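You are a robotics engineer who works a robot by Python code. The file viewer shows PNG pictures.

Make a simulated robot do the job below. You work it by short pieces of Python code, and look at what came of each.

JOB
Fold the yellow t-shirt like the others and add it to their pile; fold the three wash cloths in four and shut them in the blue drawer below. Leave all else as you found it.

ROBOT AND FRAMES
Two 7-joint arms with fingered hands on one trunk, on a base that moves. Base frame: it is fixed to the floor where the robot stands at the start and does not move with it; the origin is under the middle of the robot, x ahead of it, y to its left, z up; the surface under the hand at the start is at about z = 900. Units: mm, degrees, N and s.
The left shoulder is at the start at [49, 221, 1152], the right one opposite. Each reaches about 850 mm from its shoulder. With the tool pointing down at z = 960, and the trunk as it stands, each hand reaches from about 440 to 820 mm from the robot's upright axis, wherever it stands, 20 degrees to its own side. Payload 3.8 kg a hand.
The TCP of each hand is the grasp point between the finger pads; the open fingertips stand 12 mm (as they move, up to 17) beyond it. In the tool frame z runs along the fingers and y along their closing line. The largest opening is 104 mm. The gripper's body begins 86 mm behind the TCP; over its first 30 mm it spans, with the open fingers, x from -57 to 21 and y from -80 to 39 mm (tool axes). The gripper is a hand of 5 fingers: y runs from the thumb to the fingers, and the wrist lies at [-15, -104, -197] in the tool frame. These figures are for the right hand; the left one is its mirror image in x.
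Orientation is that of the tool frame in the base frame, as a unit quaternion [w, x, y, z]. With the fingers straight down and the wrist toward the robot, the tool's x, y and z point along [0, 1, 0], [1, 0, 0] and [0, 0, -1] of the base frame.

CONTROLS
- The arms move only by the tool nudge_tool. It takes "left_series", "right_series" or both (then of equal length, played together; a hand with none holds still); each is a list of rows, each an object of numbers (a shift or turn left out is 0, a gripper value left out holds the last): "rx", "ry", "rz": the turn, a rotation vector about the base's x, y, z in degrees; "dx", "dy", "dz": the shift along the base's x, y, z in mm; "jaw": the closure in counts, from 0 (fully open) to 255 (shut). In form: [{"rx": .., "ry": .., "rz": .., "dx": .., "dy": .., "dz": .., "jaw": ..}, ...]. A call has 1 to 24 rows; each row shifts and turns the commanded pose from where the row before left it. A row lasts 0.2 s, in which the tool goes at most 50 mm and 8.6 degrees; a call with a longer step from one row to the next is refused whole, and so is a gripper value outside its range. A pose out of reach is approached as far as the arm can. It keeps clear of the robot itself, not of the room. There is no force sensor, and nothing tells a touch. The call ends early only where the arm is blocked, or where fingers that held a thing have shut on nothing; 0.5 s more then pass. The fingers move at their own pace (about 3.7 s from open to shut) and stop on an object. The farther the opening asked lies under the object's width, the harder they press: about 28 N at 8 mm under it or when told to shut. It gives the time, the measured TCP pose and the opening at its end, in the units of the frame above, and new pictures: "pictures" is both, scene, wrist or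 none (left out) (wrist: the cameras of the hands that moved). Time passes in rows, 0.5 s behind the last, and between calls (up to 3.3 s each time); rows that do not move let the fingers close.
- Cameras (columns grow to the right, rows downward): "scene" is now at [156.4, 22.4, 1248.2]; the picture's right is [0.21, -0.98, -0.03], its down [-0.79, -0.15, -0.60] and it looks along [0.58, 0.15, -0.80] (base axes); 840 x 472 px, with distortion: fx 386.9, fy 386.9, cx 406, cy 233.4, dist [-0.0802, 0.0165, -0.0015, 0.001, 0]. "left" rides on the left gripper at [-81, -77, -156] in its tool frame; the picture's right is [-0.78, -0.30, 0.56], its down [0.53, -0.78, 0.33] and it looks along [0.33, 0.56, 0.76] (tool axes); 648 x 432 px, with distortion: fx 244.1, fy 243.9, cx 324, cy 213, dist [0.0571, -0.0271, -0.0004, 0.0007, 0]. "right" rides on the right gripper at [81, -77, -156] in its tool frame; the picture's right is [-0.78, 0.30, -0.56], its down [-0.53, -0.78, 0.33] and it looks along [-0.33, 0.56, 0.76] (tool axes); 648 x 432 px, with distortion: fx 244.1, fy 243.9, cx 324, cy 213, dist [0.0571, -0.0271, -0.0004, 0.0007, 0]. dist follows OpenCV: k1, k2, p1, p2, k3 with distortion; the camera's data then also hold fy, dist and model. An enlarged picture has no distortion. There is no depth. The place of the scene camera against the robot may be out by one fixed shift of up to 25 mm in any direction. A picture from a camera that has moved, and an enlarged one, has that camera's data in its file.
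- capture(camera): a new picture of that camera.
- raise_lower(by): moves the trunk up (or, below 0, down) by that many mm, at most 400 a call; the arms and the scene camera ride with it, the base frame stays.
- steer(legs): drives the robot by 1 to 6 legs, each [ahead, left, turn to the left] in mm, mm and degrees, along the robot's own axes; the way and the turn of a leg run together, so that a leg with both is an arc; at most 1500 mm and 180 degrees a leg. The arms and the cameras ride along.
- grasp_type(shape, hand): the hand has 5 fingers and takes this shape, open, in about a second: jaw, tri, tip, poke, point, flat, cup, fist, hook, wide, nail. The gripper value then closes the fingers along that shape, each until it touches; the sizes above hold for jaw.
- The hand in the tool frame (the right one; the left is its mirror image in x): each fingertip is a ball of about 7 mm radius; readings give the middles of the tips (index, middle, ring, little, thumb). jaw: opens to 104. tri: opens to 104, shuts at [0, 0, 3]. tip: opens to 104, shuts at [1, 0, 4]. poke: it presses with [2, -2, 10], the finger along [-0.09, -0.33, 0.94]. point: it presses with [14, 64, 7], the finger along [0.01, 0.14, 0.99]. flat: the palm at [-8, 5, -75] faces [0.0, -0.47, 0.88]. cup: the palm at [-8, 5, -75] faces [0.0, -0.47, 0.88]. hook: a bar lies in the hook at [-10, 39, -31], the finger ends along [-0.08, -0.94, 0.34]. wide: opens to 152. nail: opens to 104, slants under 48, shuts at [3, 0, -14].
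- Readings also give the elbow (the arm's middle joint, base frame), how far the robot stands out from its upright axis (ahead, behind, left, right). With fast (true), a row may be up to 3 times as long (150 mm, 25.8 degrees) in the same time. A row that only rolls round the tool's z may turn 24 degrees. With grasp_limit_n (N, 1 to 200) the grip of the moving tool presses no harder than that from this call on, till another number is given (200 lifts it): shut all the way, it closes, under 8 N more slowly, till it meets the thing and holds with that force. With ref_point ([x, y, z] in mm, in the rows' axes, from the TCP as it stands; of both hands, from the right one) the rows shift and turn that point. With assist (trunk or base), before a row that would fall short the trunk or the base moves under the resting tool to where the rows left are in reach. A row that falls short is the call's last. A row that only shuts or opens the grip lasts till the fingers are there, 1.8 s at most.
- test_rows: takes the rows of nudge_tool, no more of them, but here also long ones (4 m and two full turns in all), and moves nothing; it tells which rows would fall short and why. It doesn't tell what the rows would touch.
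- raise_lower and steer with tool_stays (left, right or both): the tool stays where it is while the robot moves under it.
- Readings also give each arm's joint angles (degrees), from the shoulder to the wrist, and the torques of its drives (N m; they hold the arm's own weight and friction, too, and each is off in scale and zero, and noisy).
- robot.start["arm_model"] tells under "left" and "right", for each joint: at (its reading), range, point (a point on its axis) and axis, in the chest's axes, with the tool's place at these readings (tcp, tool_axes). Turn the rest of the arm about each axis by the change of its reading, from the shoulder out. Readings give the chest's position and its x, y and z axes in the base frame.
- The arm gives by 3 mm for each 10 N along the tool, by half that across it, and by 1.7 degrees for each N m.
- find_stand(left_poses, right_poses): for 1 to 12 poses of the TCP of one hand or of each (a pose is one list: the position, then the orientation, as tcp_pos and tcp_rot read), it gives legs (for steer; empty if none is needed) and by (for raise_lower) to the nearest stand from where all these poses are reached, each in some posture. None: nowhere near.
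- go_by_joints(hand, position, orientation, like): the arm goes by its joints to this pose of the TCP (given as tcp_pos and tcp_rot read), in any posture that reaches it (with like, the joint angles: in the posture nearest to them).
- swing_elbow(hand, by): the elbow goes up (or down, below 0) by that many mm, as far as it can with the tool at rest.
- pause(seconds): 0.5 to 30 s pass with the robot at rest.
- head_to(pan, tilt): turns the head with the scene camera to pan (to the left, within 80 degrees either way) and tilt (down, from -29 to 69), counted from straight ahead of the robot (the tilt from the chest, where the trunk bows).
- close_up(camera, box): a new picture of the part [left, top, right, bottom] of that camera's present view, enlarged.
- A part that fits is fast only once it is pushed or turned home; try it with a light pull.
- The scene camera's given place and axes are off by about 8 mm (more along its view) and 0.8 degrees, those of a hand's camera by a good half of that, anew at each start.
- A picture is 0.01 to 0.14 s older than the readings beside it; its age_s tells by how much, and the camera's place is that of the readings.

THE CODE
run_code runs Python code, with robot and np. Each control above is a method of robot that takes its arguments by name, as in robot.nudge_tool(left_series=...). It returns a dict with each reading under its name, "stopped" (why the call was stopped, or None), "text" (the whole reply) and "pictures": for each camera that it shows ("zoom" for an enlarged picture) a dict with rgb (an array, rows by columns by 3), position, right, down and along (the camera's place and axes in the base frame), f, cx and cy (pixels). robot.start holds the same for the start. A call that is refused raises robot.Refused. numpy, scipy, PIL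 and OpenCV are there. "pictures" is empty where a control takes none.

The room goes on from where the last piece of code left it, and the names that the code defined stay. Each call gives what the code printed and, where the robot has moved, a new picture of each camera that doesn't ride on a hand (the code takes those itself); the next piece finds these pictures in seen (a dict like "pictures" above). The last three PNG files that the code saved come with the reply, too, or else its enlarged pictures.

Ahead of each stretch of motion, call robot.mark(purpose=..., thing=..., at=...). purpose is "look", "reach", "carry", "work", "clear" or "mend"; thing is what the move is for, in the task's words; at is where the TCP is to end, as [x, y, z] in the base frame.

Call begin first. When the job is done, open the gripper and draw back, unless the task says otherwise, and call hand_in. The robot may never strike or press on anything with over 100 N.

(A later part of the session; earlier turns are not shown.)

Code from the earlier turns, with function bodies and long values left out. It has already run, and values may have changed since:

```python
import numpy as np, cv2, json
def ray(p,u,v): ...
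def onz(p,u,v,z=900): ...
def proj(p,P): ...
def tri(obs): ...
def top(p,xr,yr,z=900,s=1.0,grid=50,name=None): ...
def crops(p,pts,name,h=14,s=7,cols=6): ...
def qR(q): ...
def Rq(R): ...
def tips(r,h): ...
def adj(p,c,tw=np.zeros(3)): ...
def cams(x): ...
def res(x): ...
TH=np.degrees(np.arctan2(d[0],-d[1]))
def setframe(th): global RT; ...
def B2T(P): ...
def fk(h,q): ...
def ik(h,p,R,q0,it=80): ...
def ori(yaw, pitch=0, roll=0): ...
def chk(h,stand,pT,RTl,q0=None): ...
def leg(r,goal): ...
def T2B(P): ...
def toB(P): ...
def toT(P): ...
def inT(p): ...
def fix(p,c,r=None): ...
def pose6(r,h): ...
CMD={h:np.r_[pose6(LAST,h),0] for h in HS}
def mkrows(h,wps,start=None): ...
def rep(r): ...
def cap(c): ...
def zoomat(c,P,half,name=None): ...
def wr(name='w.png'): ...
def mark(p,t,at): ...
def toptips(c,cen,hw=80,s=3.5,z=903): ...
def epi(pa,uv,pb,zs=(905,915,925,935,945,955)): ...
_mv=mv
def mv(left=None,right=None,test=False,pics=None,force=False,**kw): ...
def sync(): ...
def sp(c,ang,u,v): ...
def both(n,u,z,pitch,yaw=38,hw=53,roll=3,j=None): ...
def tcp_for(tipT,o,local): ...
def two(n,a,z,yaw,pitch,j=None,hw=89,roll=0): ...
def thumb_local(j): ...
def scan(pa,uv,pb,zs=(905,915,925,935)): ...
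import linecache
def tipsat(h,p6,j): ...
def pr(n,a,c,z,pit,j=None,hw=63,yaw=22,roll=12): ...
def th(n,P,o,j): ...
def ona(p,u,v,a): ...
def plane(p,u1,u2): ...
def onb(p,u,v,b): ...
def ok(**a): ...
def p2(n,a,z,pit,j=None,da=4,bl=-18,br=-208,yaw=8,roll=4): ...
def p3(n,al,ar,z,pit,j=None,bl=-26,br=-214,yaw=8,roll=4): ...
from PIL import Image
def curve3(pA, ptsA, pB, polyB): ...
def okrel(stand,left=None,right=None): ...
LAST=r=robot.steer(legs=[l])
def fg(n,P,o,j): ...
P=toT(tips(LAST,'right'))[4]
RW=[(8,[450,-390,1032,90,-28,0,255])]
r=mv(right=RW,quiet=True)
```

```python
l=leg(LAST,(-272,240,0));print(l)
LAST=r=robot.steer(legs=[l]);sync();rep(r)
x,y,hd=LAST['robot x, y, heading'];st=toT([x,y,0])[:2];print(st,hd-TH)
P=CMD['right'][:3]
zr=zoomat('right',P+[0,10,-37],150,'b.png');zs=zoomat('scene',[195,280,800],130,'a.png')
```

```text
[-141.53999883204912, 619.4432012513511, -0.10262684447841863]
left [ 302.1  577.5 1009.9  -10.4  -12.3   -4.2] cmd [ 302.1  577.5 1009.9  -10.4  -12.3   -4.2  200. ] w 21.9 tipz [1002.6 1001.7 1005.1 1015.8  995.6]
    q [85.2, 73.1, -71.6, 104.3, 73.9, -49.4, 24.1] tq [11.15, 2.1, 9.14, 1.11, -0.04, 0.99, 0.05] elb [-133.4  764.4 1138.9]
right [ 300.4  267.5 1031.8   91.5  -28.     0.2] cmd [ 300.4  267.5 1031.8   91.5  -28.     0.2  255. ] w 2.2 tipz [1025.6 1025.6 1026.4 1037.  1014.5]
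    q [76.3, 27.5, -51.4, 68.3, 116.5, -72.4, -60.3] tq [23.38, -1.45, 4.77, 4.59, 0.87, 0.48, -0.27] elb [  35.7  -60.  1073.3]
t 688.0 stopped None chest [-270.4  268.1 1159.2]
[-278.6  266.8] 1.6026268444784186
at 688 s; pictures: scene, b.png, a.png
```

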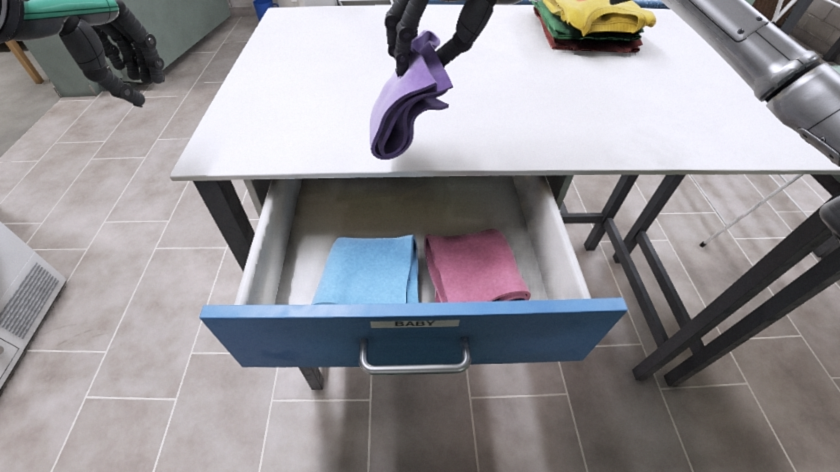

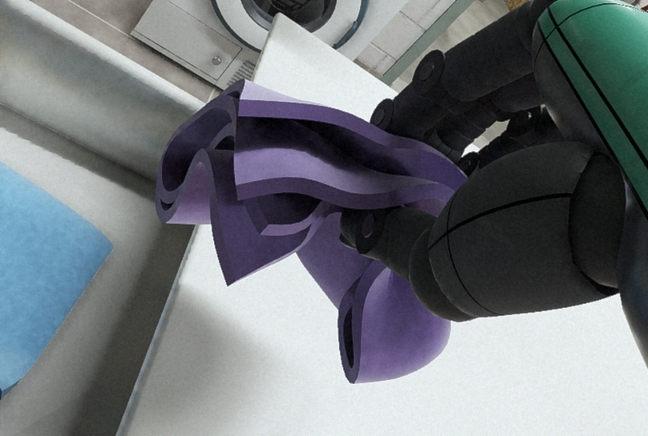

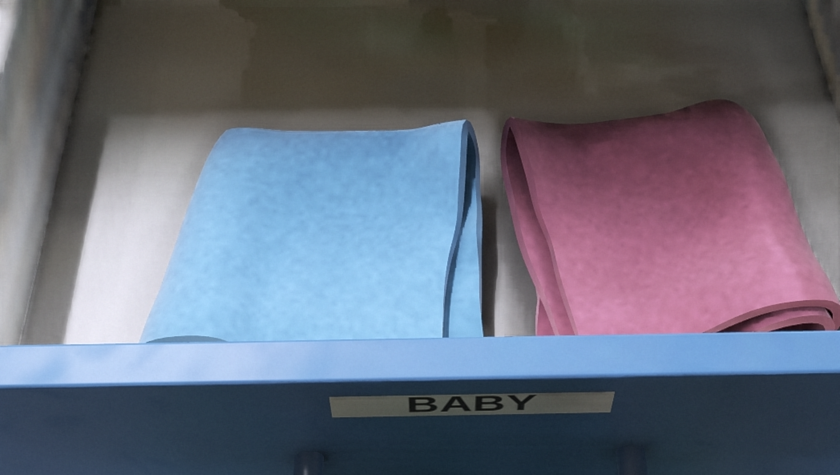

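```python
ps=cap('scene')
print('table edge',[onz(ps,*p,901).round(0) for p in [(172,177),(400,173),(700,171)]])
print('panel top',[onz(ps,*p,889).round(0) for p in [(203,305),(622,298),(201,318),(626,310)]])
print('blue',[onz(zs,*p,z).round(0) for p,z in [((228,130),800),((470,122),805),((145,340),800),((483,335),793)]])
print('pink',[onz(zs,*p,z).round(0) for p,z in [((510,120),800),((730,100),805),((540,330),790)]])
print('walls',[onz(ps,*p,867).round(0) for p in [(243,303),(274,183),(587,297),(542,178)]])
za=zoomat('scene',CMD['right'][:3]+[0,15,-47],100,'a.png')
for pa,pb in [((380,468),(155,190)),((628,245),(228,285)),((582,152),(243,105)),((648,165),(238,192))]:
    print(tri([(za,*pa),(zr,*pb)]))
```

```text
table edge [array([268., 580., 901.]), array([277., 280., 901.]), array([ 292., -125.,  901.])]
panel top [array([ 87., 476., 889.]), array([102.,  47., 889.]), array([ 73., 473., 889.]), array([ 88.,  47., 889.])]
blue [array([251., 369., 800.]), array([253., 260., 805.]), array([143., 388., 800.]), array([151., 254., 793.])]
pink [array([259., 242., 800.]), array([268., 141., 805.]), array([156., 231., 790.])]
walls [array([103., 446., 867.]), array([294., 457., 867.]), array([117.,  72., 867.]), array([310.,  81., 867.])]
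(array([244.7, 293.2, 948.9]), [0.3, 0.3])
(array([ 267.5,  227.3, 1004.7]), [0.4, 0.4])
(array([ 240.3,  243.5, 1046.3]), [1.1, 1.1])
(array([ 250.4,  226.5, 1037. ]), [0.3, 0.3])
at 688 s; pictures: a.png
```

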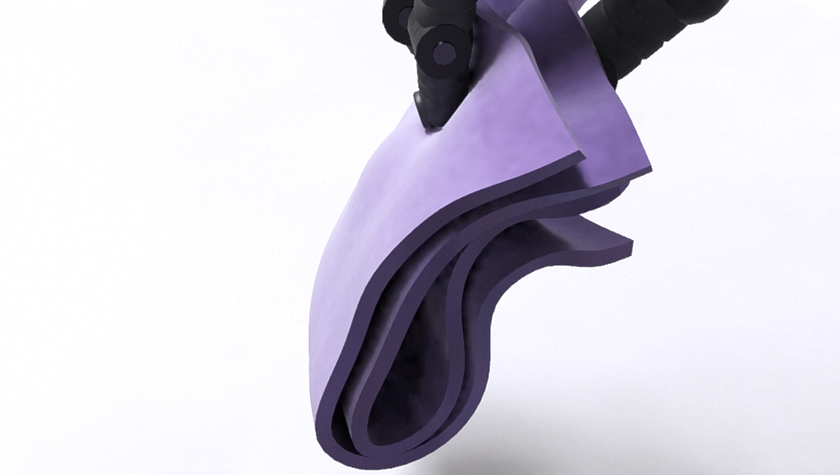

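```python
print([ona(zr,350,378,a) for a in (330,345,360)])
RW=[(5,[205,335,1012,92,-26,0,255]),(9,[196,358,925,92,-22,0,255]),(11,[196,355,890,92,-22,0,255]),(14,[196,318,864,92,-25,0,255]),(17,[197,286,848,92,-27,0,255])]
r=mv(right=RW,quiet=True);print(pose6(r,'right').round(1),r['right_gripper_width'],r['right_joint angles'])
zs=zoomat('scene',[195,310,820],110,'a.png');zr=zoomat('right',[195,305,820],150,'b.png')
```

```text
[array([330. , 235.4, 978.5]), array([345. , 249.8, 957.3]), array([360. , 264.1, 936.1])]
[196.3 285.4 847.3  91.9 -26.6  -0.2] 0.8 [51.5, 37.3, -56.6, 90.5, 110.6, -54.0, -67.2]
at 692 s; pictures: scene, a.png, b.png
```

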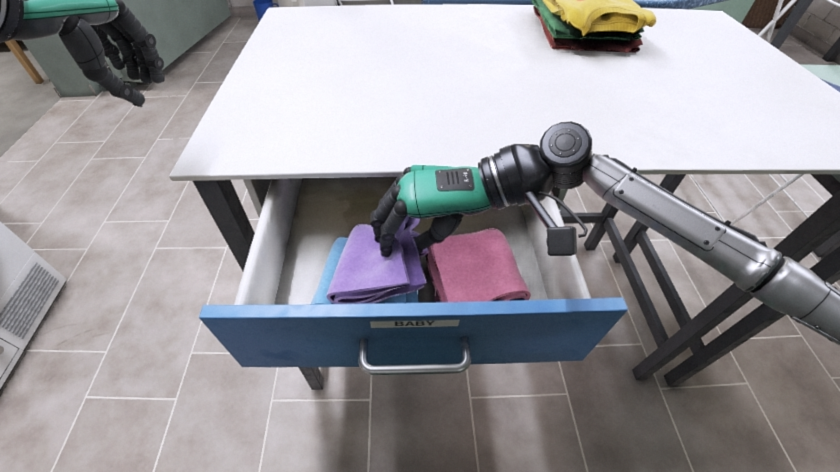

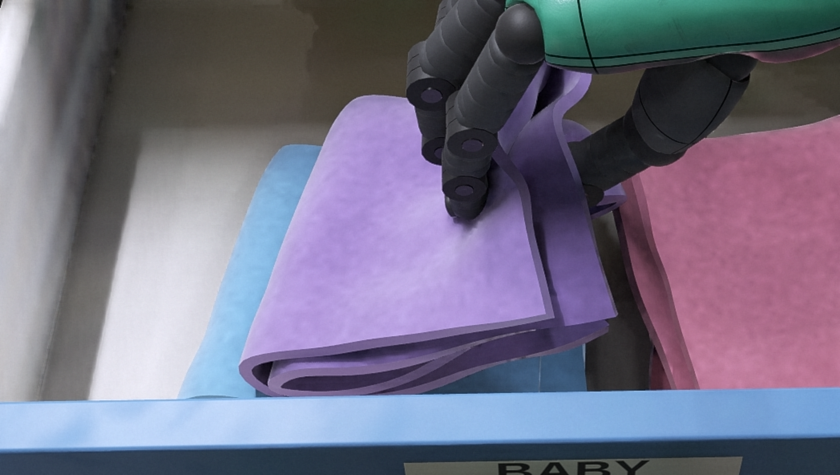

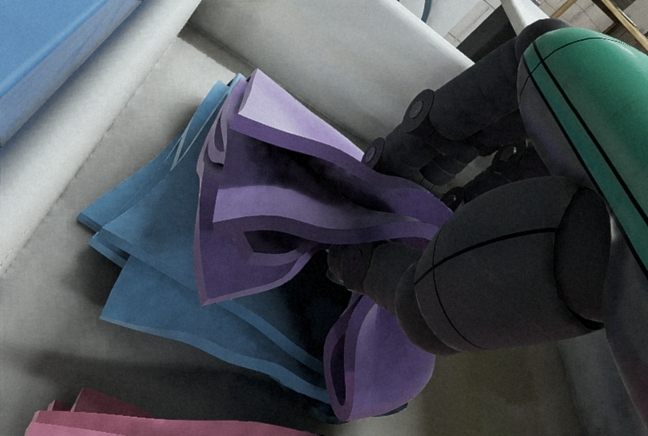

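```python
RW=[(3,[197,294,831,92,-27,0,255])]
r=mv(right=RW,quiet=True)
mark('clear','purple wash cloth',[197,245,885])
RW=[(2,[197,292,833,92,-26,0,205]),(4,[197,280,836,92,-23,0,185]),(7,[197,256,843,92,-20,0,180]),(10,[197,245,885,92,-18,0,180])]
r=mv(right=RW,quiet=True);print(pose6(r,'right').round(1),r['right_gripper_width'],r['right_joint angles'])
zs=zoomat('scene',[195,300,820],110,'a.png');zr=zoomat('right',[195,305,815],140,'b.png')
```

```text
[197.1 244.8 884.7  91.8 -18.1  -0.1] 30.2 [58.4, 43.5, -57.9, 96.6, 106.6, -59.4, -56.9]
at 695 s; pictures: scene, a.png, b.png
```

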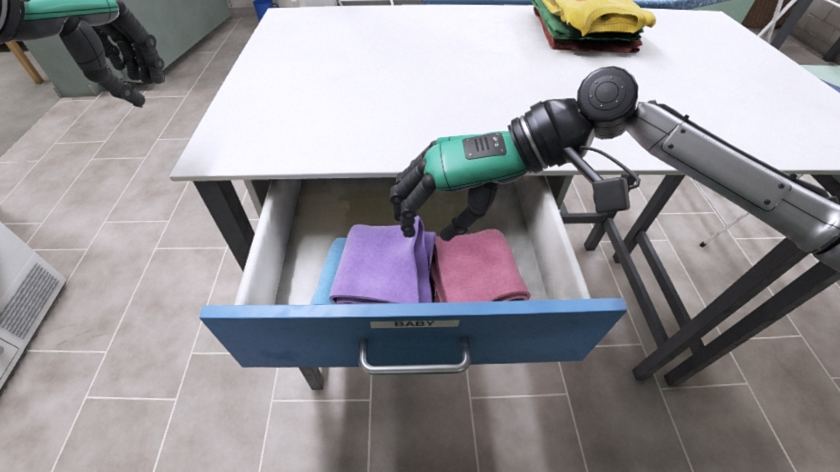

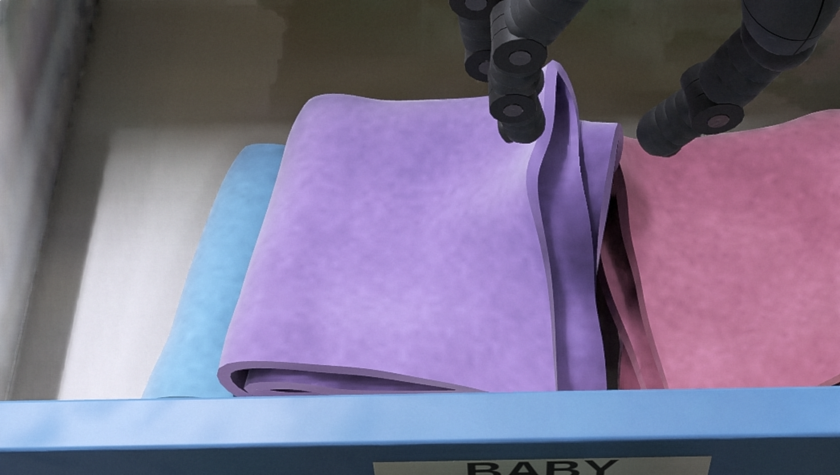

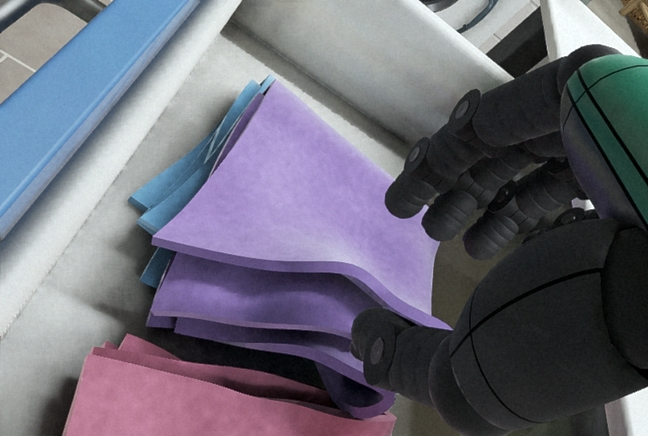

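```python
print([ona(zs,556,62,a) for a in (245,255,265)])
topB=[(153,240),(210,256),(280,264),(345,266),(385,298),(440,326)]
for x in curve3(zs,[(553,380),(548,280),(536,210),(537,160),(546,110),(552,75)],zr,topB): print(x)
print('fold near',tri([(zs,226,366),(zr,274,76)]))
ps=cap('scene');pw=cap('right')
zh=zoomat('scene',[55,255,833],100,'a.png');zh2=zoomat('right',[55,255,833],130,'b.png')
Image.fromarray(pw['rgb']).resize((1296,864)).save('r.png')
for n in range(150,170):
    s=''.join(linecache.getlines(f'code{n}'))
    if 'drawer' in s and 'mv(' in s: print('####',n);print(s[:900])
```

```text
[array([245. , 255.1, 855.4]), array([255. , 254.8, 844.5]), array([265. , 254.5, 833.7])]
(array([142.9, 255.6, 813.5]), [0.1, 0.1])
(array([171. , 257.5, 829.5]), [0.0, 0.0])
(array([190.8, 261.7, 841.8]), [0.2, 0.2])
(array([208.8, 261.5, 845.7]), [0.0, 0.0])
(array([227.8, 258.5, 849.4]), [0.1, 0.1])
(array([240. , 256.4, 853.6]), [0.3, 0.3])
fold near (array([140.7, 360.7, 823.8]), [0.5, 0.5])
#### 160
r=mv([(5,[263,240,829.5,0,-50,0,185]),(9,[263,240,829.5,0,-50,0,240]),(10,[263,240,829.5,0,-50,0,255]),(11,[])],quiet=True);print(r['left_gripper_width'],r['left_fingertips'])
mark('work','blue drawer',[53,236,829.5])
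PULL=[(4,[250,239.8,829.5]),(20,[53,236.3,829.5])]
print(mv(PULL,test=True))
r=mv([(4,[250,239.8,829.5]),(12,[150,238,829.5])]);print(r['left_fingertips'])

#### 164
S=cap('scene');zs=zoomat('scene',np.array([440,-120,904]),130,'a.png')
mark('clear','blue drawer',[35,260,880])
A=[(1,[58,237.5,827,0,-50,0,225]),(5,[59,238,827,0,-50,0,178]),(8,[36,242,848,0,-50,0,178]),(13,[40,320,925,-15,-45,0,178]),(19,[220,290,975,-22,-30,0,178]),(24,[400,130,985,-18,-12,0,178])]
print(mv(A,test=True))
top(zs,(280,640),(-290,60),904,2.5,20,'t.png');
at 695 s; pictures: a.png, b.png, r.png
```

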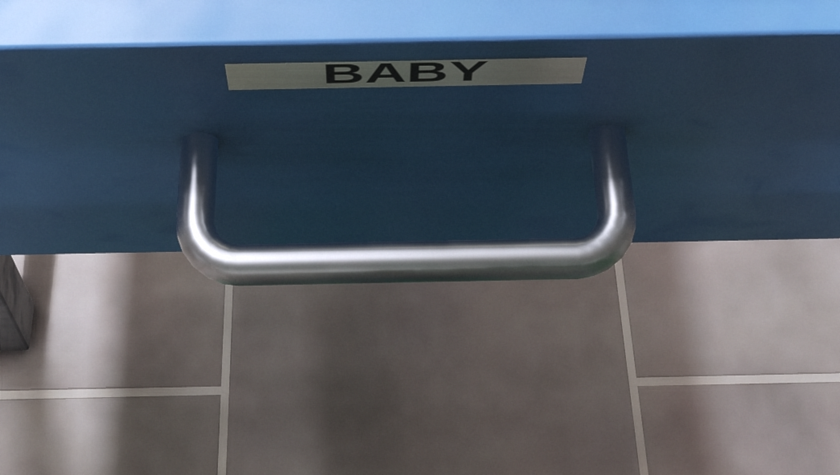

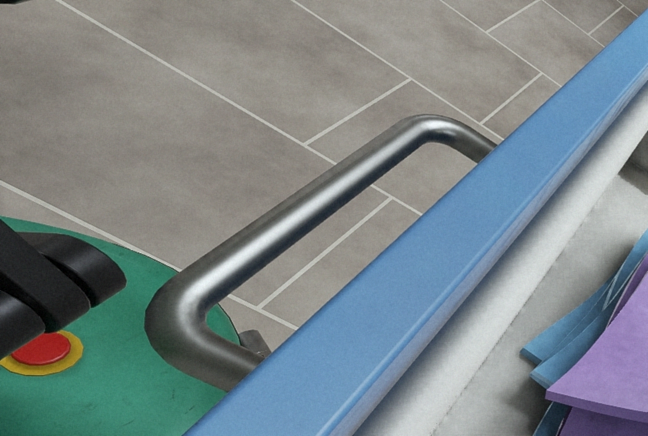

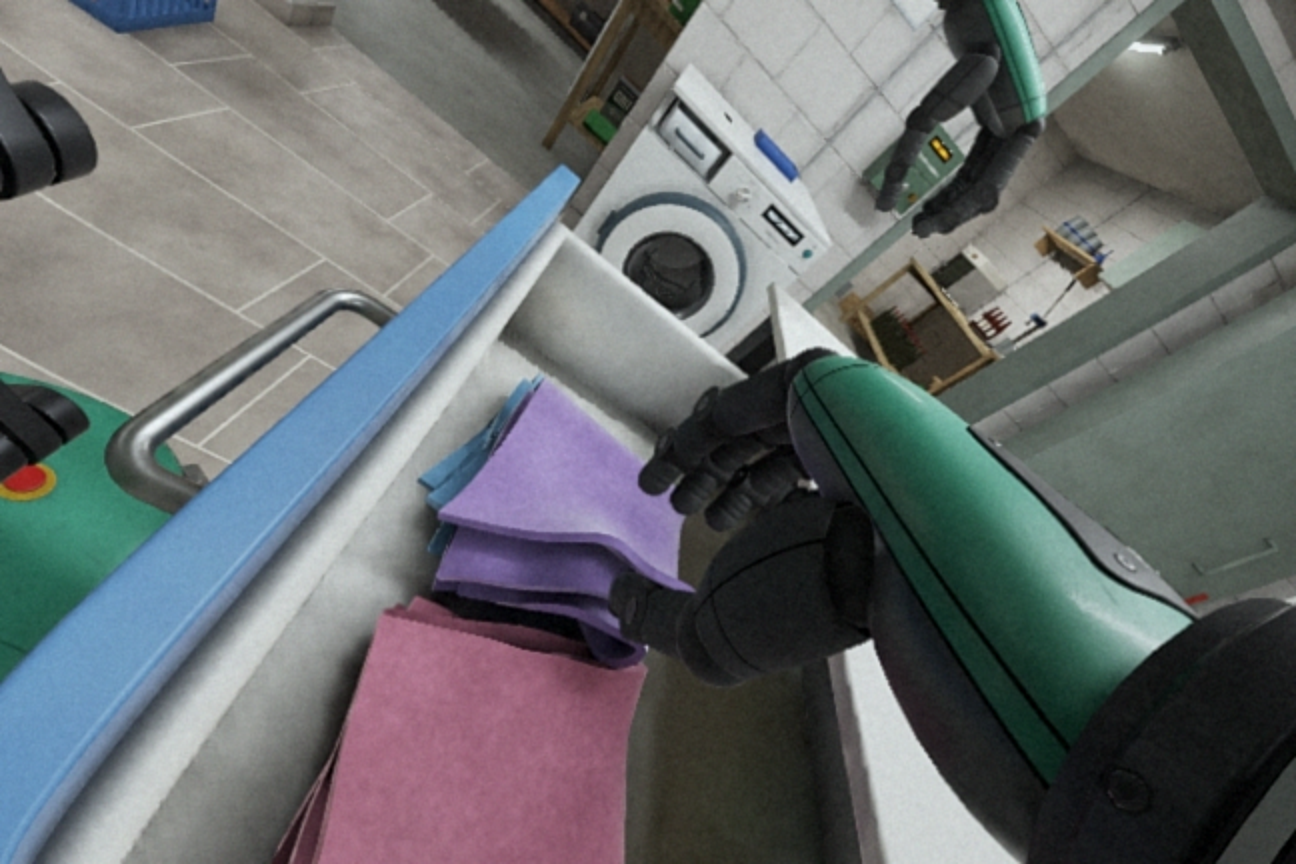

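```python
mark('work','purple wash cloth',[213,252,824])
RW=[(3,[211,262,868,92,-4,0,205]),(6,[212,260,838,92,-2,0,205]),(9,[209,252,822,92,-2,0,205]),(10,[]),(14,[200,250,880,90,-6,0,205])]
r=mv(right=RW,quiet=True);print(pose6(r,'right').round(1),r['right_gripper_width'],r['right_joint angles'])
zs=zoomat('scene',[195,300,820],110,'a.png');zr=zoomat('right',[195,305,815],140,'b.png')
```

```text
[200.  249.5 879.9  90.   -5.8  -0.2] 19.7 [67.4, 40.7, -65.9, 97.4, 95.8, -62.5, -43.3]
at 699 s; pictures: scene, a.png, b.png
```

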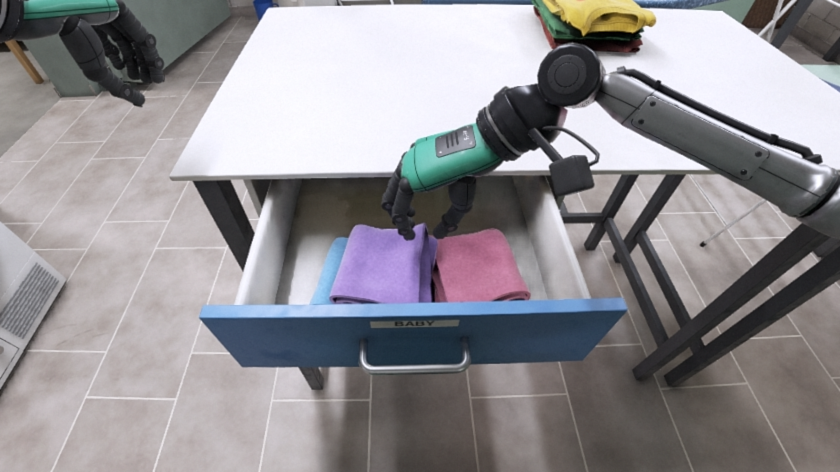

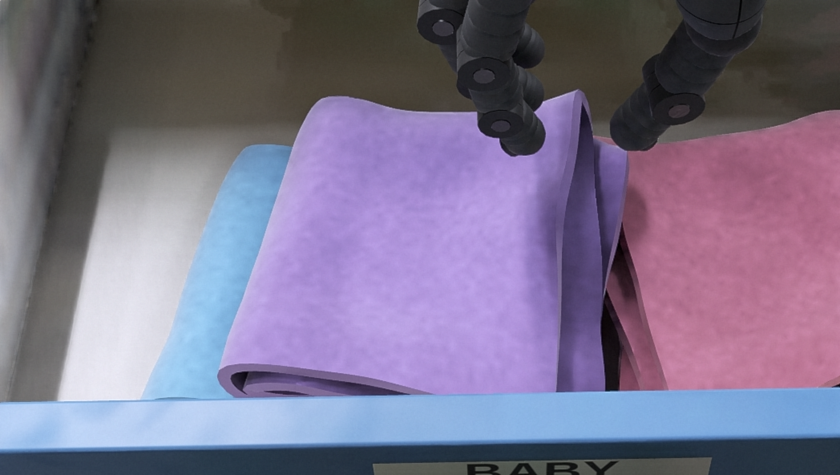

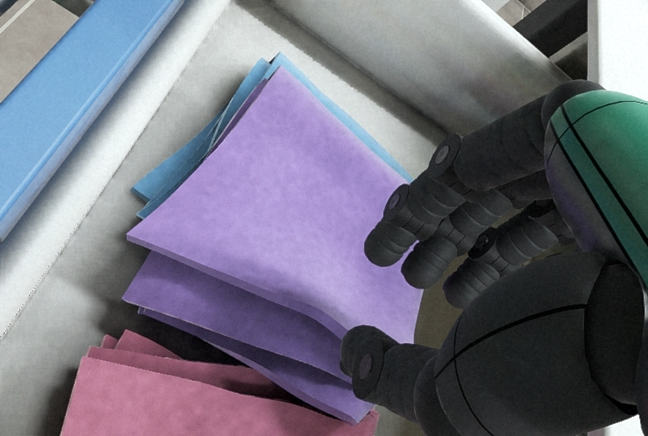

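```python
print('handle',tri([(zh,205,258),(zh2,425,128)]),tri([(zh,610,252),(zh2,178,310)]))
ps=cap('scene');pw=cap('right')
zf=zoomat('scene',[80,260,870],230)
print('front face top edge',[onz(ps,*p,889).round(1) for p in [(201,318),(415,314),(626,310)]],'table',[onz(ps,*p,901).round(1) for p in [(172,179),(415,174),(700,172)]])
for yaw,b,pit in [(10,260,-50),(15,240,-50),(15,260,-45),(20,230,-45)]:
    A=[(3,[185,245,935,82,-10,0,220]),(10,[95,245,950,45,-30,0,255]),(16,[50,b,915,yaw+3,pit+3,0,255]),(19,[52,b,868,yaw,pit,0,255]),(24,[265,b+7,868,yaw,pit,0,255])]
    print(yaw,b,pit,ok(right=A)[1].split('\n')[0])
    print(np.round([max(np.linalg.norm([x.get(c,0) for c in('rx','ry','rz')]) for x in mkrows('right',A)[0])],1))
```

```text
handle (array([ 48.2, 310.6, 831.2]), [0.5, 0.5]) (array([ 51.4, 208.7, 836. ]), [2.1, 2.1])
front face top edge [array([ 72.7, 472.8, 889. ]), array([ 82.8, 260. , 889. ]), array([ 88.2,  47.1, 889. ])] table [array([264.1, 577.7, 901. ]), array([275.5, 260.4, 901. ]), array([ 289.5, -123.3,  901. ])]
10 260 -50 right hand would fall short: row 9, 10, 11, 12, 13, 14, 15, 16, 17, 18, 19, 20, 21 (row 9: joint 4 at its end (1 is at the shoulder); short by 4.0 mm and 2.0 degrees; ano
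[7.3]
15 240 -50 right hand would fall short: row 9, 10, 11, 12, 13, 14, 15, 16, 17, 18, 19, 20, 21 (row 9: joint 4 at its end (1 is at the shoulder); short by 5.0 mm and 2.0 degrees; ano
[6.7]
15 260 -45 right hand would fall short: row 9, 10, 11, 12, 13, 14, 15, 16, 17, 18, 19, 20, 21 (row 9: joint 4 at its end (1 is at the shoulder); short by 5.0 mm and 2.0 degrees; ano
[6.8]
20 230 -45 right hand would fall short: row 9, 10, 11, 12, 13, 14, 15, 16, 17, 18, 19, 20, 21 (row 9: joint 4 at its end (1 is at the shoulder); short by 5.0 mm and 2.0 degrees; ano
[6.8]
at 699 s; pictures: scene, 1508_zoom.png
```

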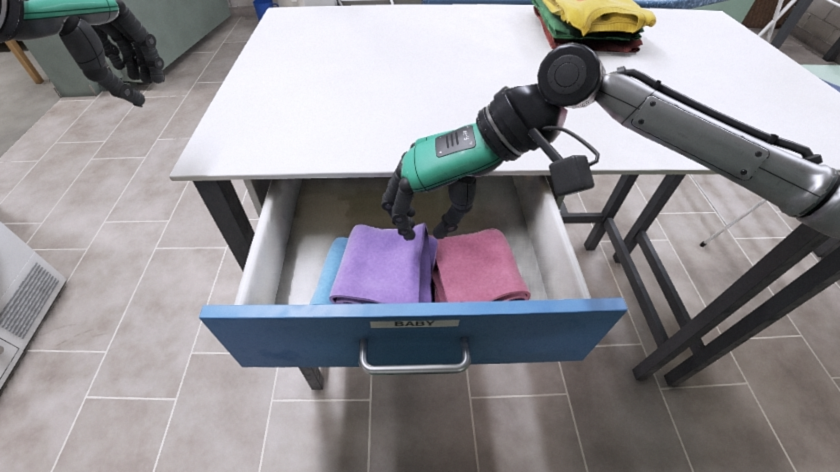

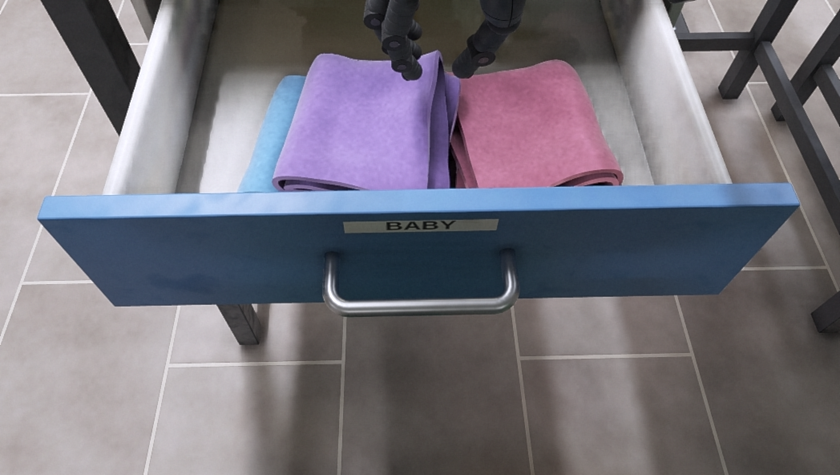

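```python
def push(b,z,pit,yaw,a0=52):
    return [(7,[215,450,990,-18,-28,-2,255]),(13,[70,335,935,-14,-44,0,255]),(17,[a0,b+10,885,yaw-2,pit,0,255]),(19,[a0+3,b,z,yaw,pit,0,255])]
RW=[(3,[205,240,945,82,-8,0,200]),(10,[270,110,1010,45,-10,3,170]),(16,[300,20,1020,20,-10,4,150])]
for b,z,pit,yaw in [(255,868,-50,0),(240,868,-50,0),(240,864,-52,0),(255,868,-45,-8)]:
    A=push(b,z,pit,yaw)
    print(b,z,pit,yaw,ok(left=A,right=RW)[1].split('\n')[0],'|',ok(left=A+[(24,[275,b+7,z,yaw,pit,0,255])],right=RW)[1].split('\n')[0])
print(toT([0,0,0]))
```

```text
255 868 -50 0 left hand would fall short: row 9, 10, 11, 12, 13, 14, 15 (row 9: joint 4 at its end (1 is at the shoulder); short by 22.0 mm and 2.0 degrees; another posture of the arm  | left hand would fall short: row 9, 10, 11, 12, 13, 14, 15, 16, 17, 18, 19, 20, 21 (row 9: joint 4 at its end (1 is at the shoulder); short by 22.0 mm and 2.0 degrees; ano
240 868 -50 0 left hand would fall short: row 9, 10, 11, 12, 13, 14, 15 (row 9: joint 4 at its end (1 is at the shoulder); short by 22.0 mm and 2.0 degrees; another posture of the arm  | left hand would fall short: row 9, 10, 11, 12, 13, 14, 15, 16, 17, 18, 19, 20, 21 (row 9: joint 4 at its end (1 is at the shoulder); short by 22.0 mm and 2.0 degrees; ano
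240 864 -52 0 left hand would fall short: row 9, 10, 11, 12, 13, 14, 15 (row 9: joint 4 at its end (1 is at the shoulder); short by 22.0 mm and 2.0 degrees; another posture of the arm  | left hand would fall short: row 9, 10, 11, 12, 13, 14, 15, 16, 17, 18, 19, 20, 21 (row 9: joint 4 at its end (1 is at the shoulder); short by 22.0 mm and 2.0 degrees; ano
255 868 -45 -8 left hand would fall short: row 9, 10, 11, 12, 13, 14 (row 9: joint 4 at its end (1 is at the shoulder); short by 23.0 mm and 2.0 degrees; another posture of the arm reac | left hand would fall short: row 9, 10, 11, 12, 13, 14, 15, 16, 17, 18, 19, 20, 21 (row 9: joint 4 at its end (1 is at the shoulder); short by 23.0 mm and 2.0 degrees; ano
[0. 0. 0.]
at 699 s; pictures: scene
```

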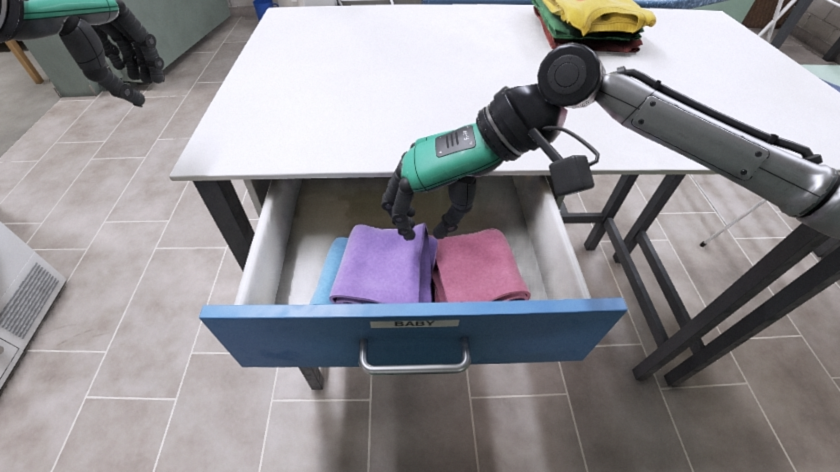

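```python
pw=cap('right');pl_=cap('left')
im=top(pw,(-1500,500),(-500,2200),z=0,s=0.35,grid=200)
Image.fromarray(im).save('t.png');wr('w.png')
print([onz(pw,*p,0).round(0) for p in [(50,14),(107,8),(2,150),(2,30)]])
x,y,hd=LAST['robot x, y, heading'];st=toT([x,y,0])[:2]
for sa in (-380,-410,-440):
    A=[(8,[60,235,945,8,-48,0,255]),(14,[55,235,868,4,-50,0,255]),(24,[285,242,868,4,-50,0,255])]
    print(sa,okrel((sa,267),right=A)[1].split('\n')[0])
```

```text
[array([-835., 1095.,    0.]), array([-784., 1332.,    0.]), array([-487.,  528.,    0.]), array([-847.,  896.,    0.])]
-380 every row is in reach
-410 every row is in reach
-440 every row is in reach
at 699 s; pictures: scene, t.png, w.png
```

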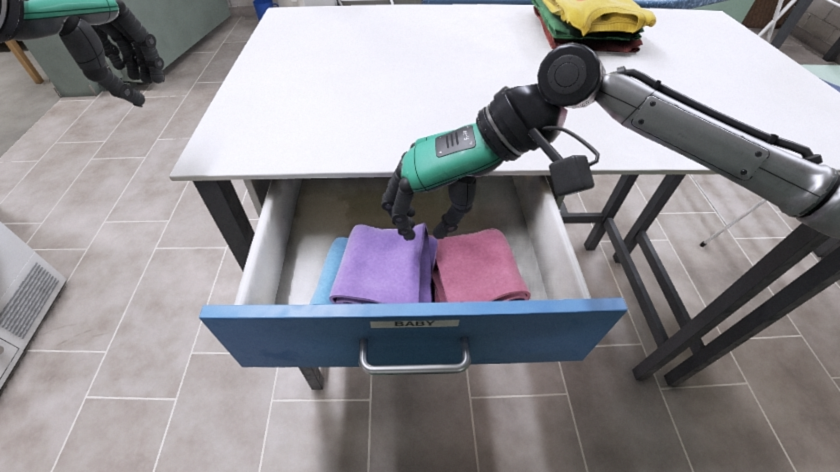

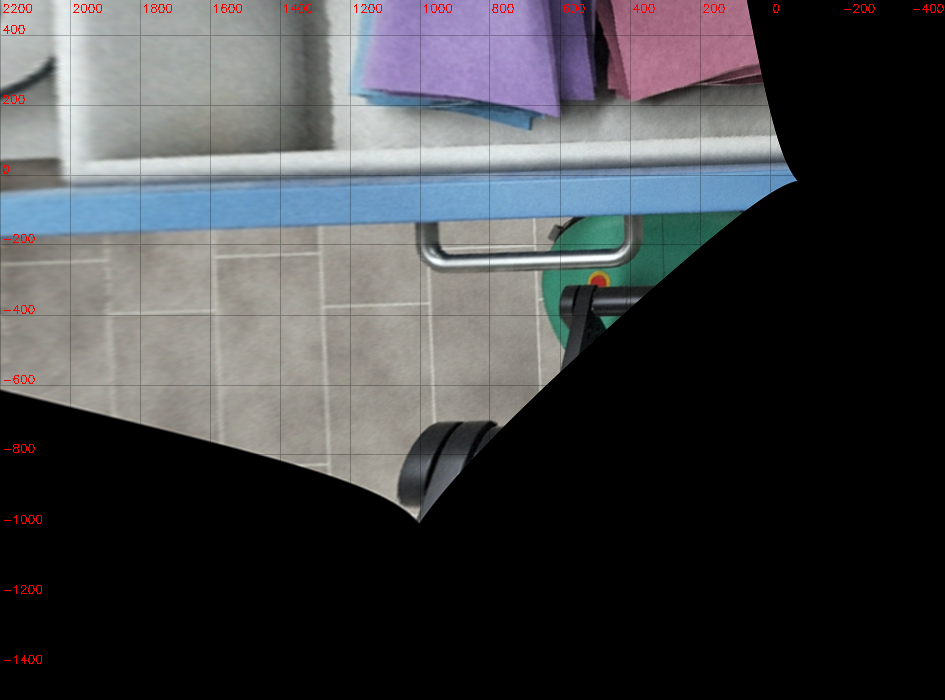

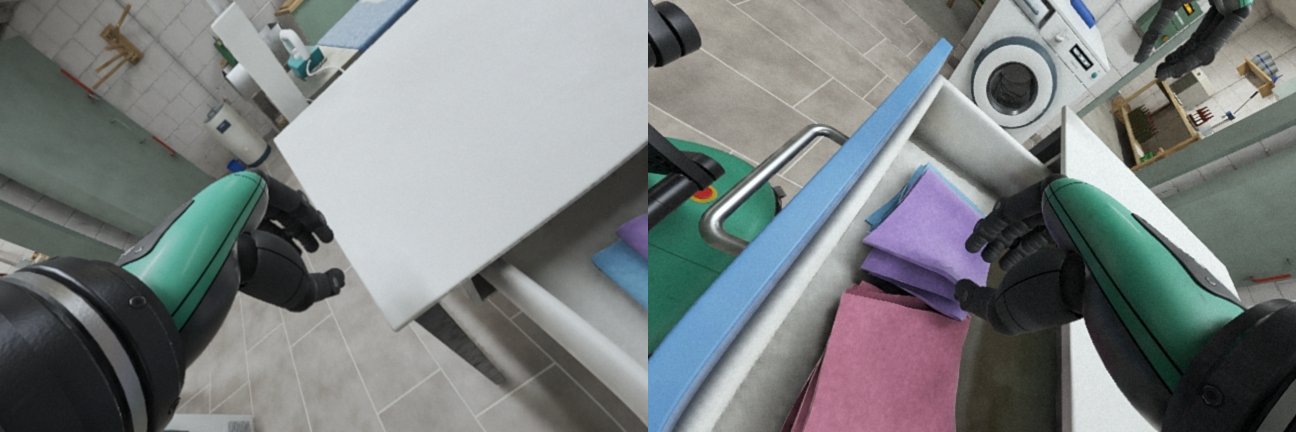

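```python
mark('reach','blue drawer',[62,240,868])
RW=[(3,[198,248,935,82,-10,0,230]),(9,[192,242,955,42,-31,0,255]),(15,[184,238,945,5,-49,0,255])]
print(max(np.linalg.norm([x.get(c,0) for c in('rx','ry','rz')]) for x in mkrows('right',RW)[0]))
r=mv(right=RW,quiet=True);print(pose6(r,'right').round(1),r['right_joint angles'],toT(r['right_elbow']))
LAST=r=robot.steer(legs=[[-130,0,0]]);sync();rep(r)
x,y,hd=LAST['robot x, y, heading'];st=toT([x,y,0])[:2];print(st,hd-TH)
ps=cap('scene');zf=zoomat('scene',[80,260,870],200,'a.png');pw=cap('right');Image.fromarray(pw['rgb']).resize((1296,864)).save('r.png')
```

```text
9.01284910558254
Traceback (most recent call last):
  File "code262", line 4, in <module>
    r=mv(right=RW,quiet=True);print(pose6(r,'right').round(1),r['right_joint angles'],toT(r['right_elbow']))
  File "code40", line 15, in mv
    r=_mv(left,right,pics=pics,**kw)
  File "code10", line 42, in mv
    r=robot.nudge_tool(**a,**kw);LAST=r
Refused: row 11 steps farther than a row can; nothing moved
at 699 s; pictures: scene
```

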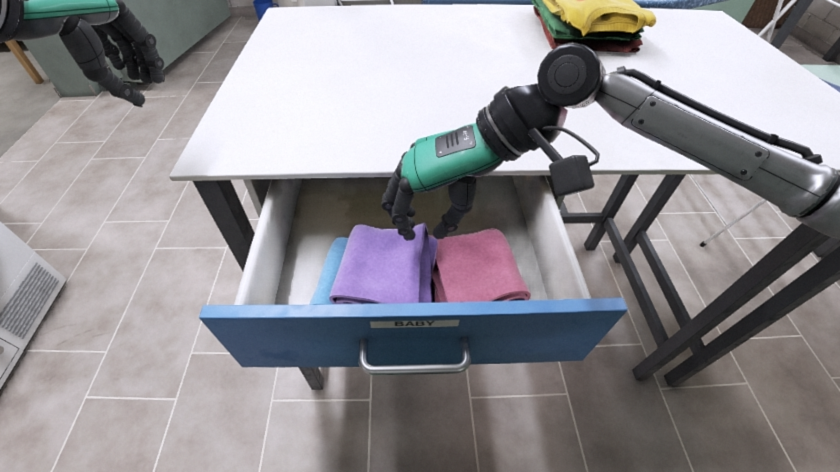

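```python
RW=[(3,[198,248,935,82,-10,0,230]),(10,[192,242,955,42,-31,0,255]),(17,[184,238,945,5,-49,0,255])]
r=mv(right=RW,quiet=True);print(pose6(r,'right').round(1),r['right_joint angles'],toT(r['right_elbow']))
LAST=r=robot.steer(legs=[[-130,0,0]]);sync();rep(r)
x,y,hd=LAST['robot x, y, heading'];st=toT([x,y,0])[:2];print(st,hd-TH)
ps=cap('scene');zf=zoomat('scene',[80,260,870],200,'a.png');pw=cap('right');Image.fromarray(pw['rgb']).resize((1296,864)).save('r.png')
```

```text
[183.8 237.3 944.5   5.1 -49.   -0.2] [19.4, 33.0, -55.4, 134.7, -46.8, -68.5, 66.2] [-152.   -89.   905.1]
left [ 172.   573.4 1009.6  -10.5  -12.3   -4.2] cmd [ 172.   573.4 1009.6  -10.5  -12.3   -4.2  200. ] w 21.9 tipz [1002.3 1001.4 1004.8 1015.5  995.3]
    q [85.2, 73.1, -71.6, 104.3, 73.9, -49.4, 24.1] tq [10.84, 1.69, 9.17, 0.92, -0.09, 0.96, 0.09] elb [-264.   760.2 1139. ]
right [ 53.3 234.  944.2   5.1 -49.   -0.2] cmd [ 53.3 234.  944.2   5.1 -49.   -0.2 255. ] w 0.0 tipz [939.7 938.4 940.3 949.1 932.7]
    q [19.5, 33.1, -55.4, 134.8, -46.7, -68.5, 66.2] tq [9.47, -1.95, 1.94, 7.86, -0.46, 0.43, -0.3] elb [-283.9  -92.5  904.8]
t 704.4 stopped None chest [-401.1  264.6 1159.3]
[-411.3  265.7] 1.5026268444784172
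at 704 s; pictures: scene, a.png, r.png
```

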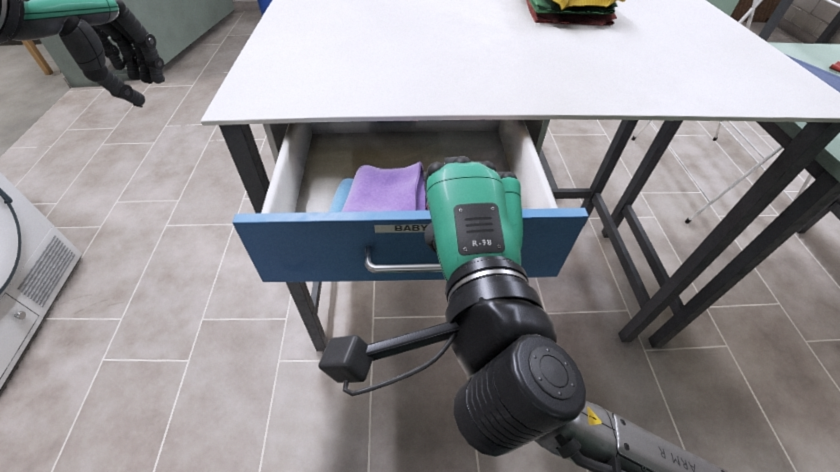

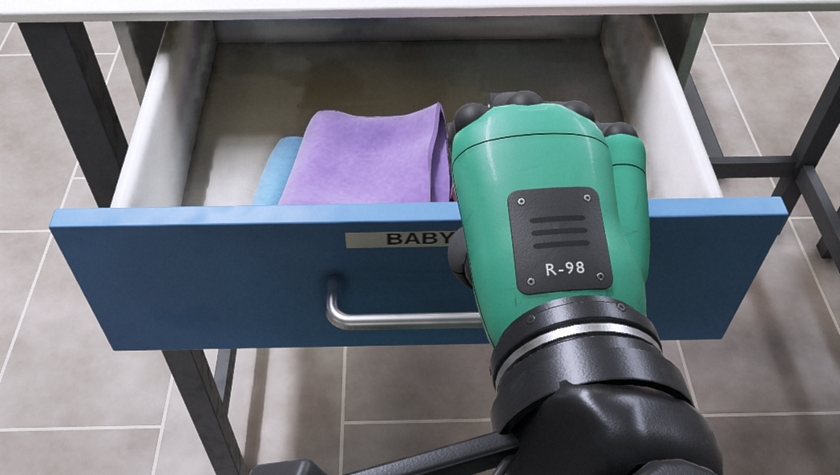

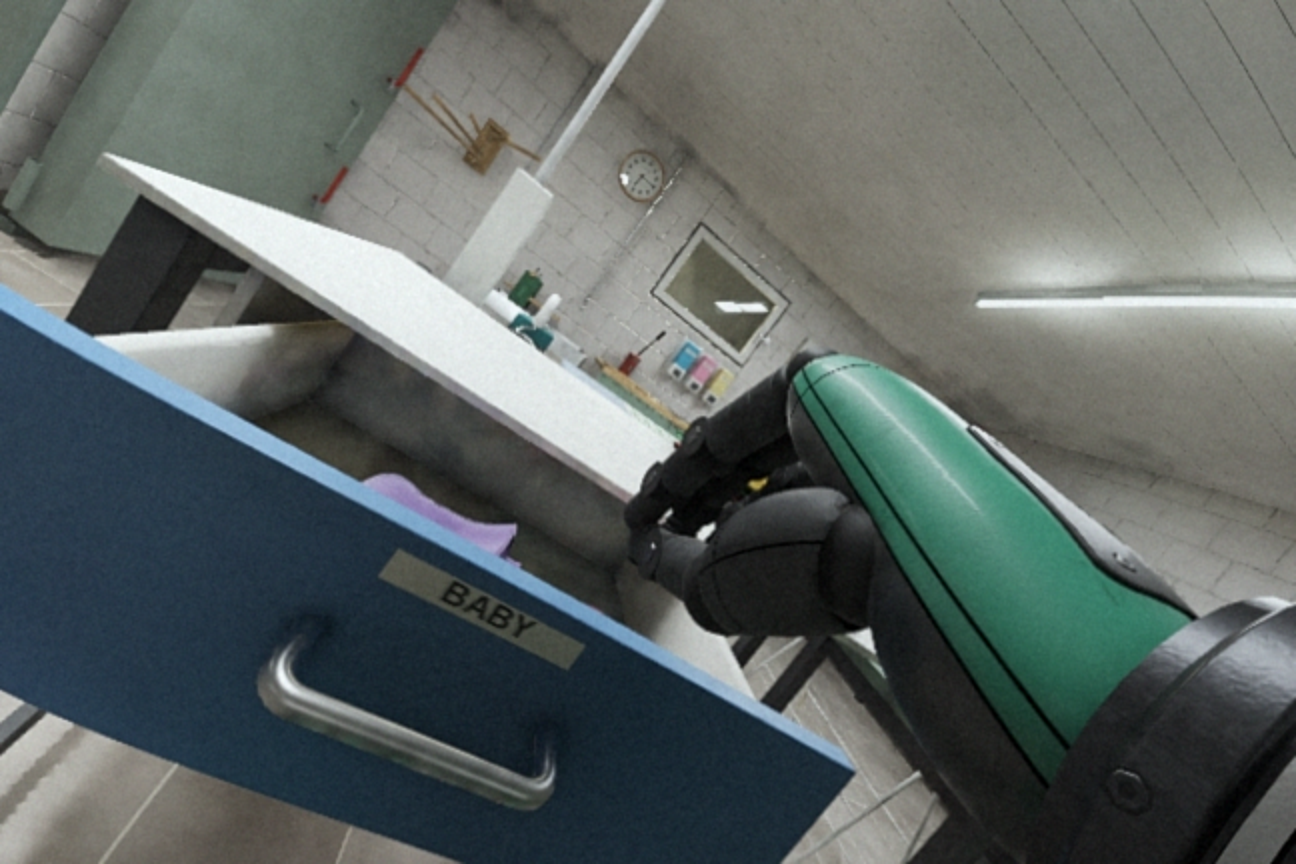

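```python
print(tri([(ps,588,216),(pw,426.5,385)]),[onz(ps,*p,889).round(1) for p in [(233,222),(588,216)]],[onz(ps,*p,901).round(1) for p in [(202,121),(415,117),(800,117)]])
print('table corner',tri([(ps,201,121),(pw,52,77)]))
mark('work','blue drawer',[272,252,872])
RW=[(5,[55,245,874,2,-50,0,255]),(8,[76,245.7,872,2,-50,0,255]),(20,[245,251.3,872,2,-50,0,255])]
print(ok(right=RW+[(22,[280,252.5,872,2,-50,0,255])])[0])
r=_mv(right=RW,pics=None);print(r['right_fingertips'])
ps=cap('scene');zf=zoomat('scene',[260,260,880],160,'a.png');pw=cap('right');Image.fromarray(pw['rgb']).resize((1296,864)).save('r.png')
```

```text
(array([ 88. ,  45.3, 887.5]), [0.7, 0.7]) [array([ 70.1, 474.8, 889. ]), array([ 85.7,  46.1, 889. ])] [array([265.1, 581.9, 901. ]), array([273.5, 256.5, 901. ]), array([ 302.2, -375.4,  901. ])]
table corner (array([273.4, 588.4, 895.8]), [0.4, 0.4])
True
left [ 169.2  573.1 1011.5  -10.5  -12.5   -4.2] cmd [ 172.   573.4 1009.6  -10.5  -12.3   -4.2  200. ] w 21.9 tipz [1004.2 1003.4 1006.8 1017.5  997.1]
    q [85.2, 73.1, -71.6, 104.3, 73.9, -49.4, 24.1] tq [10.89, 1.55, 8.95, 0.62, -0.17, 0.99, 0.12] elb [-264.   760.2 1139. ]
right [239.  251.8 875.4   2.3 -50.1  -0.2] cmd [245.  251.3 872.    2.  -50.    0.  255. ] w 0.0 tipz [868.1 867.5 871.6 880.2 861.2]
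    q [37.1, 17.0, -52.0, 89.7, -48.0, -49.2, 79.8] tq [19.63, -2.78, 4.35, 4.87, -0.29, 0.37, -0.26] elb [-198.4  -14.8  914.1]
t 708.8 stopped None chest [-404.1  264.5 1159.2]
[[7.4, 1.7, 2.5], [-10.1, -0.3, 1.0], [-28.8, 3.7, -0.4], [-43.4, 5.9, -11.2], [-0.7, -7.6, 2.1]]
at 709 s; pictures: scene, a.png, r.png
```

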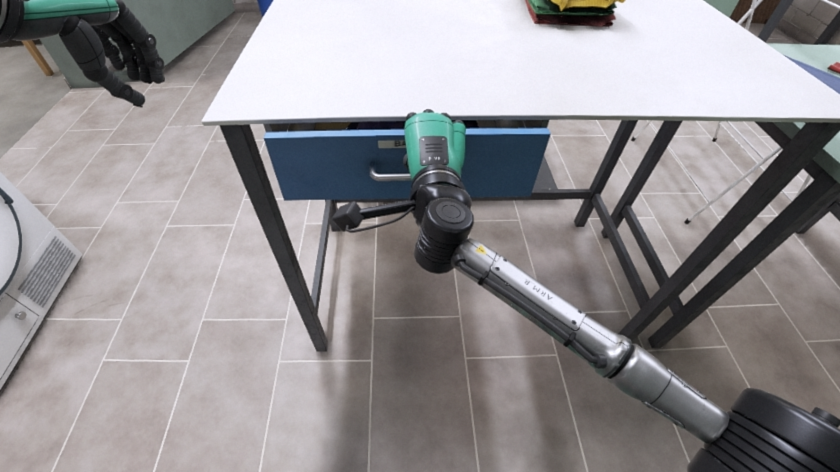

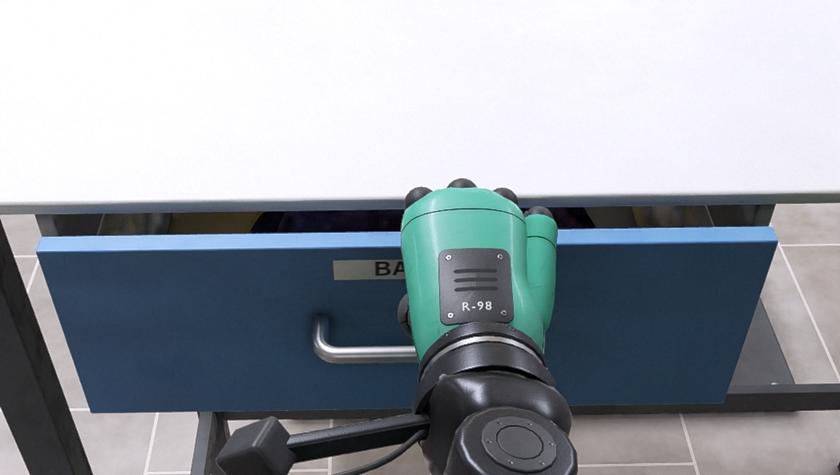

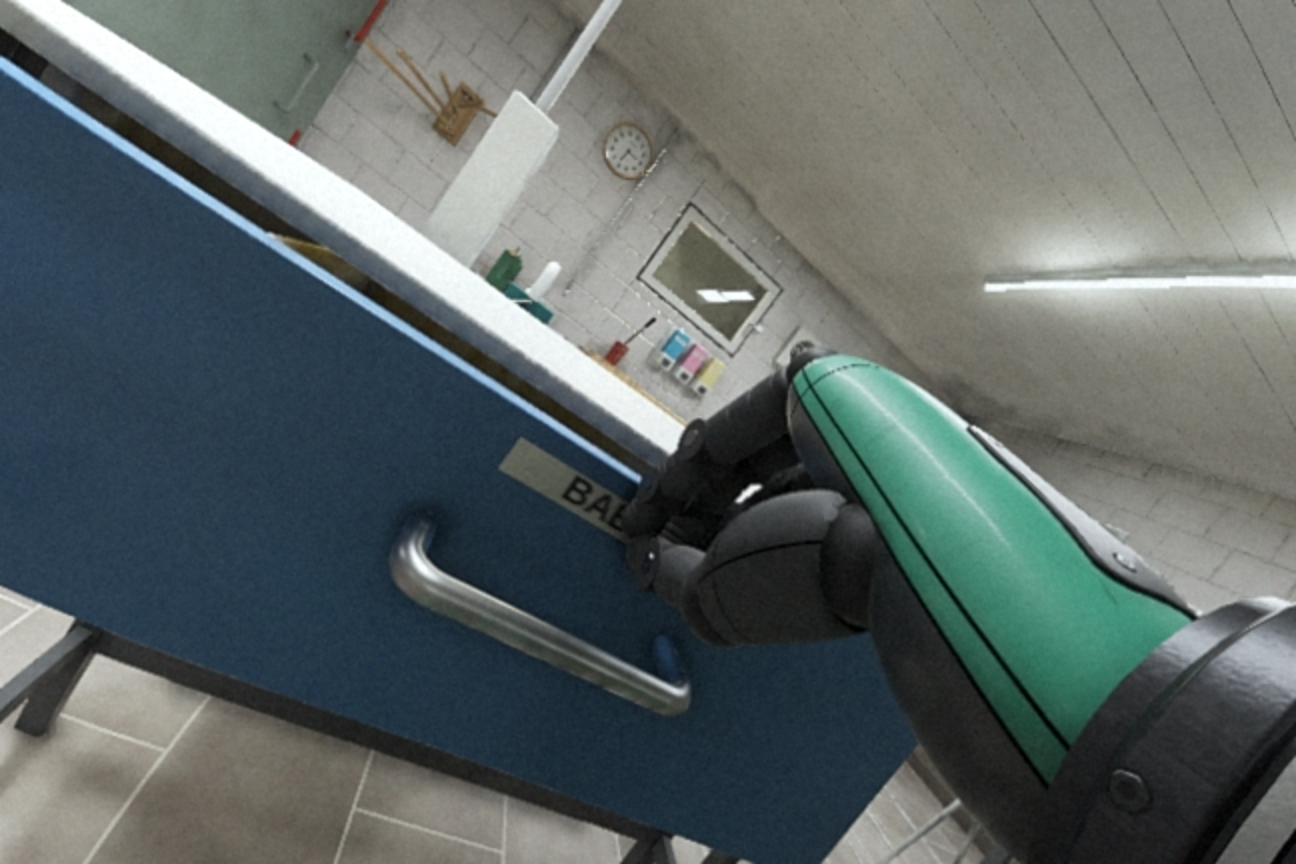

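```python
print([onz(zf,*p,889).round(1) for p in [(37,253),(778,240)]],[onz(zf,*p,901).round(1) for p in [(37,201),(778,190)]])
RW=[(7,[280,252.5,869,2,-53,0,255])]
r=_mv(right=RW,pics=None);print(r['right_fingertips'])
ps=cap('scene');zf=zoomat('scene',[275,260,880],160,'a.png');pw=cap('right');Image.fromarray(pw['rgb']).resize((1296,864)).save('r.png')
```

```text
[array([235.7, 480.8, 889. ]), array([253.8,  52. , 889. ])] [array([269.8, 486.1, 901. ]), array([286.8,  47.8, 901. ])]
left [ 167.1  573.2 1012.8  -10.5  -12.6   -4.1] cmd [ 172.   573.4 1009.6  -10.5  -12.3   -4.2  200. ] w 21.9 tipz [1005.6 1004.7 1008.1 1018.9  998.4]
    q [85.1, 73.1, -71.7, 104.3, 73.9, -49.3, 24.1] tq [10.43, 1.12, 9.15, 0.91, -0.13, 1.0, 0.05] elb [-263.9  760.1 1140.2]
right [268.7 253.8 875.4   1.9 -53.5   0.1] cmd [280.  252.5 869.    2.  -53.    0.  255. ] w 0.3 tipz [867.4 866.6 870.1 879.8 860. ]
    q [40.8, 14.1, -52.7, 80.1, -54.9, -45.4, 88.2] tq [21.19, -1.85, 4.93, 1.58, 0.03, 0.07, -0.22] elb [-183.     1.1  923. ]
t 710.6 stopped None chest [-406.7  264.4 1159.9]
[[6.6, 0.3, 2.1], [-10.1, -1.9, 0.5], [-26.9, 2.4, 0.3], [-43.4, 5.9, -11.2], [-1.0, -9.0, 1.9]]
at 711 s; pictures: scene, a.png, r.png
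```

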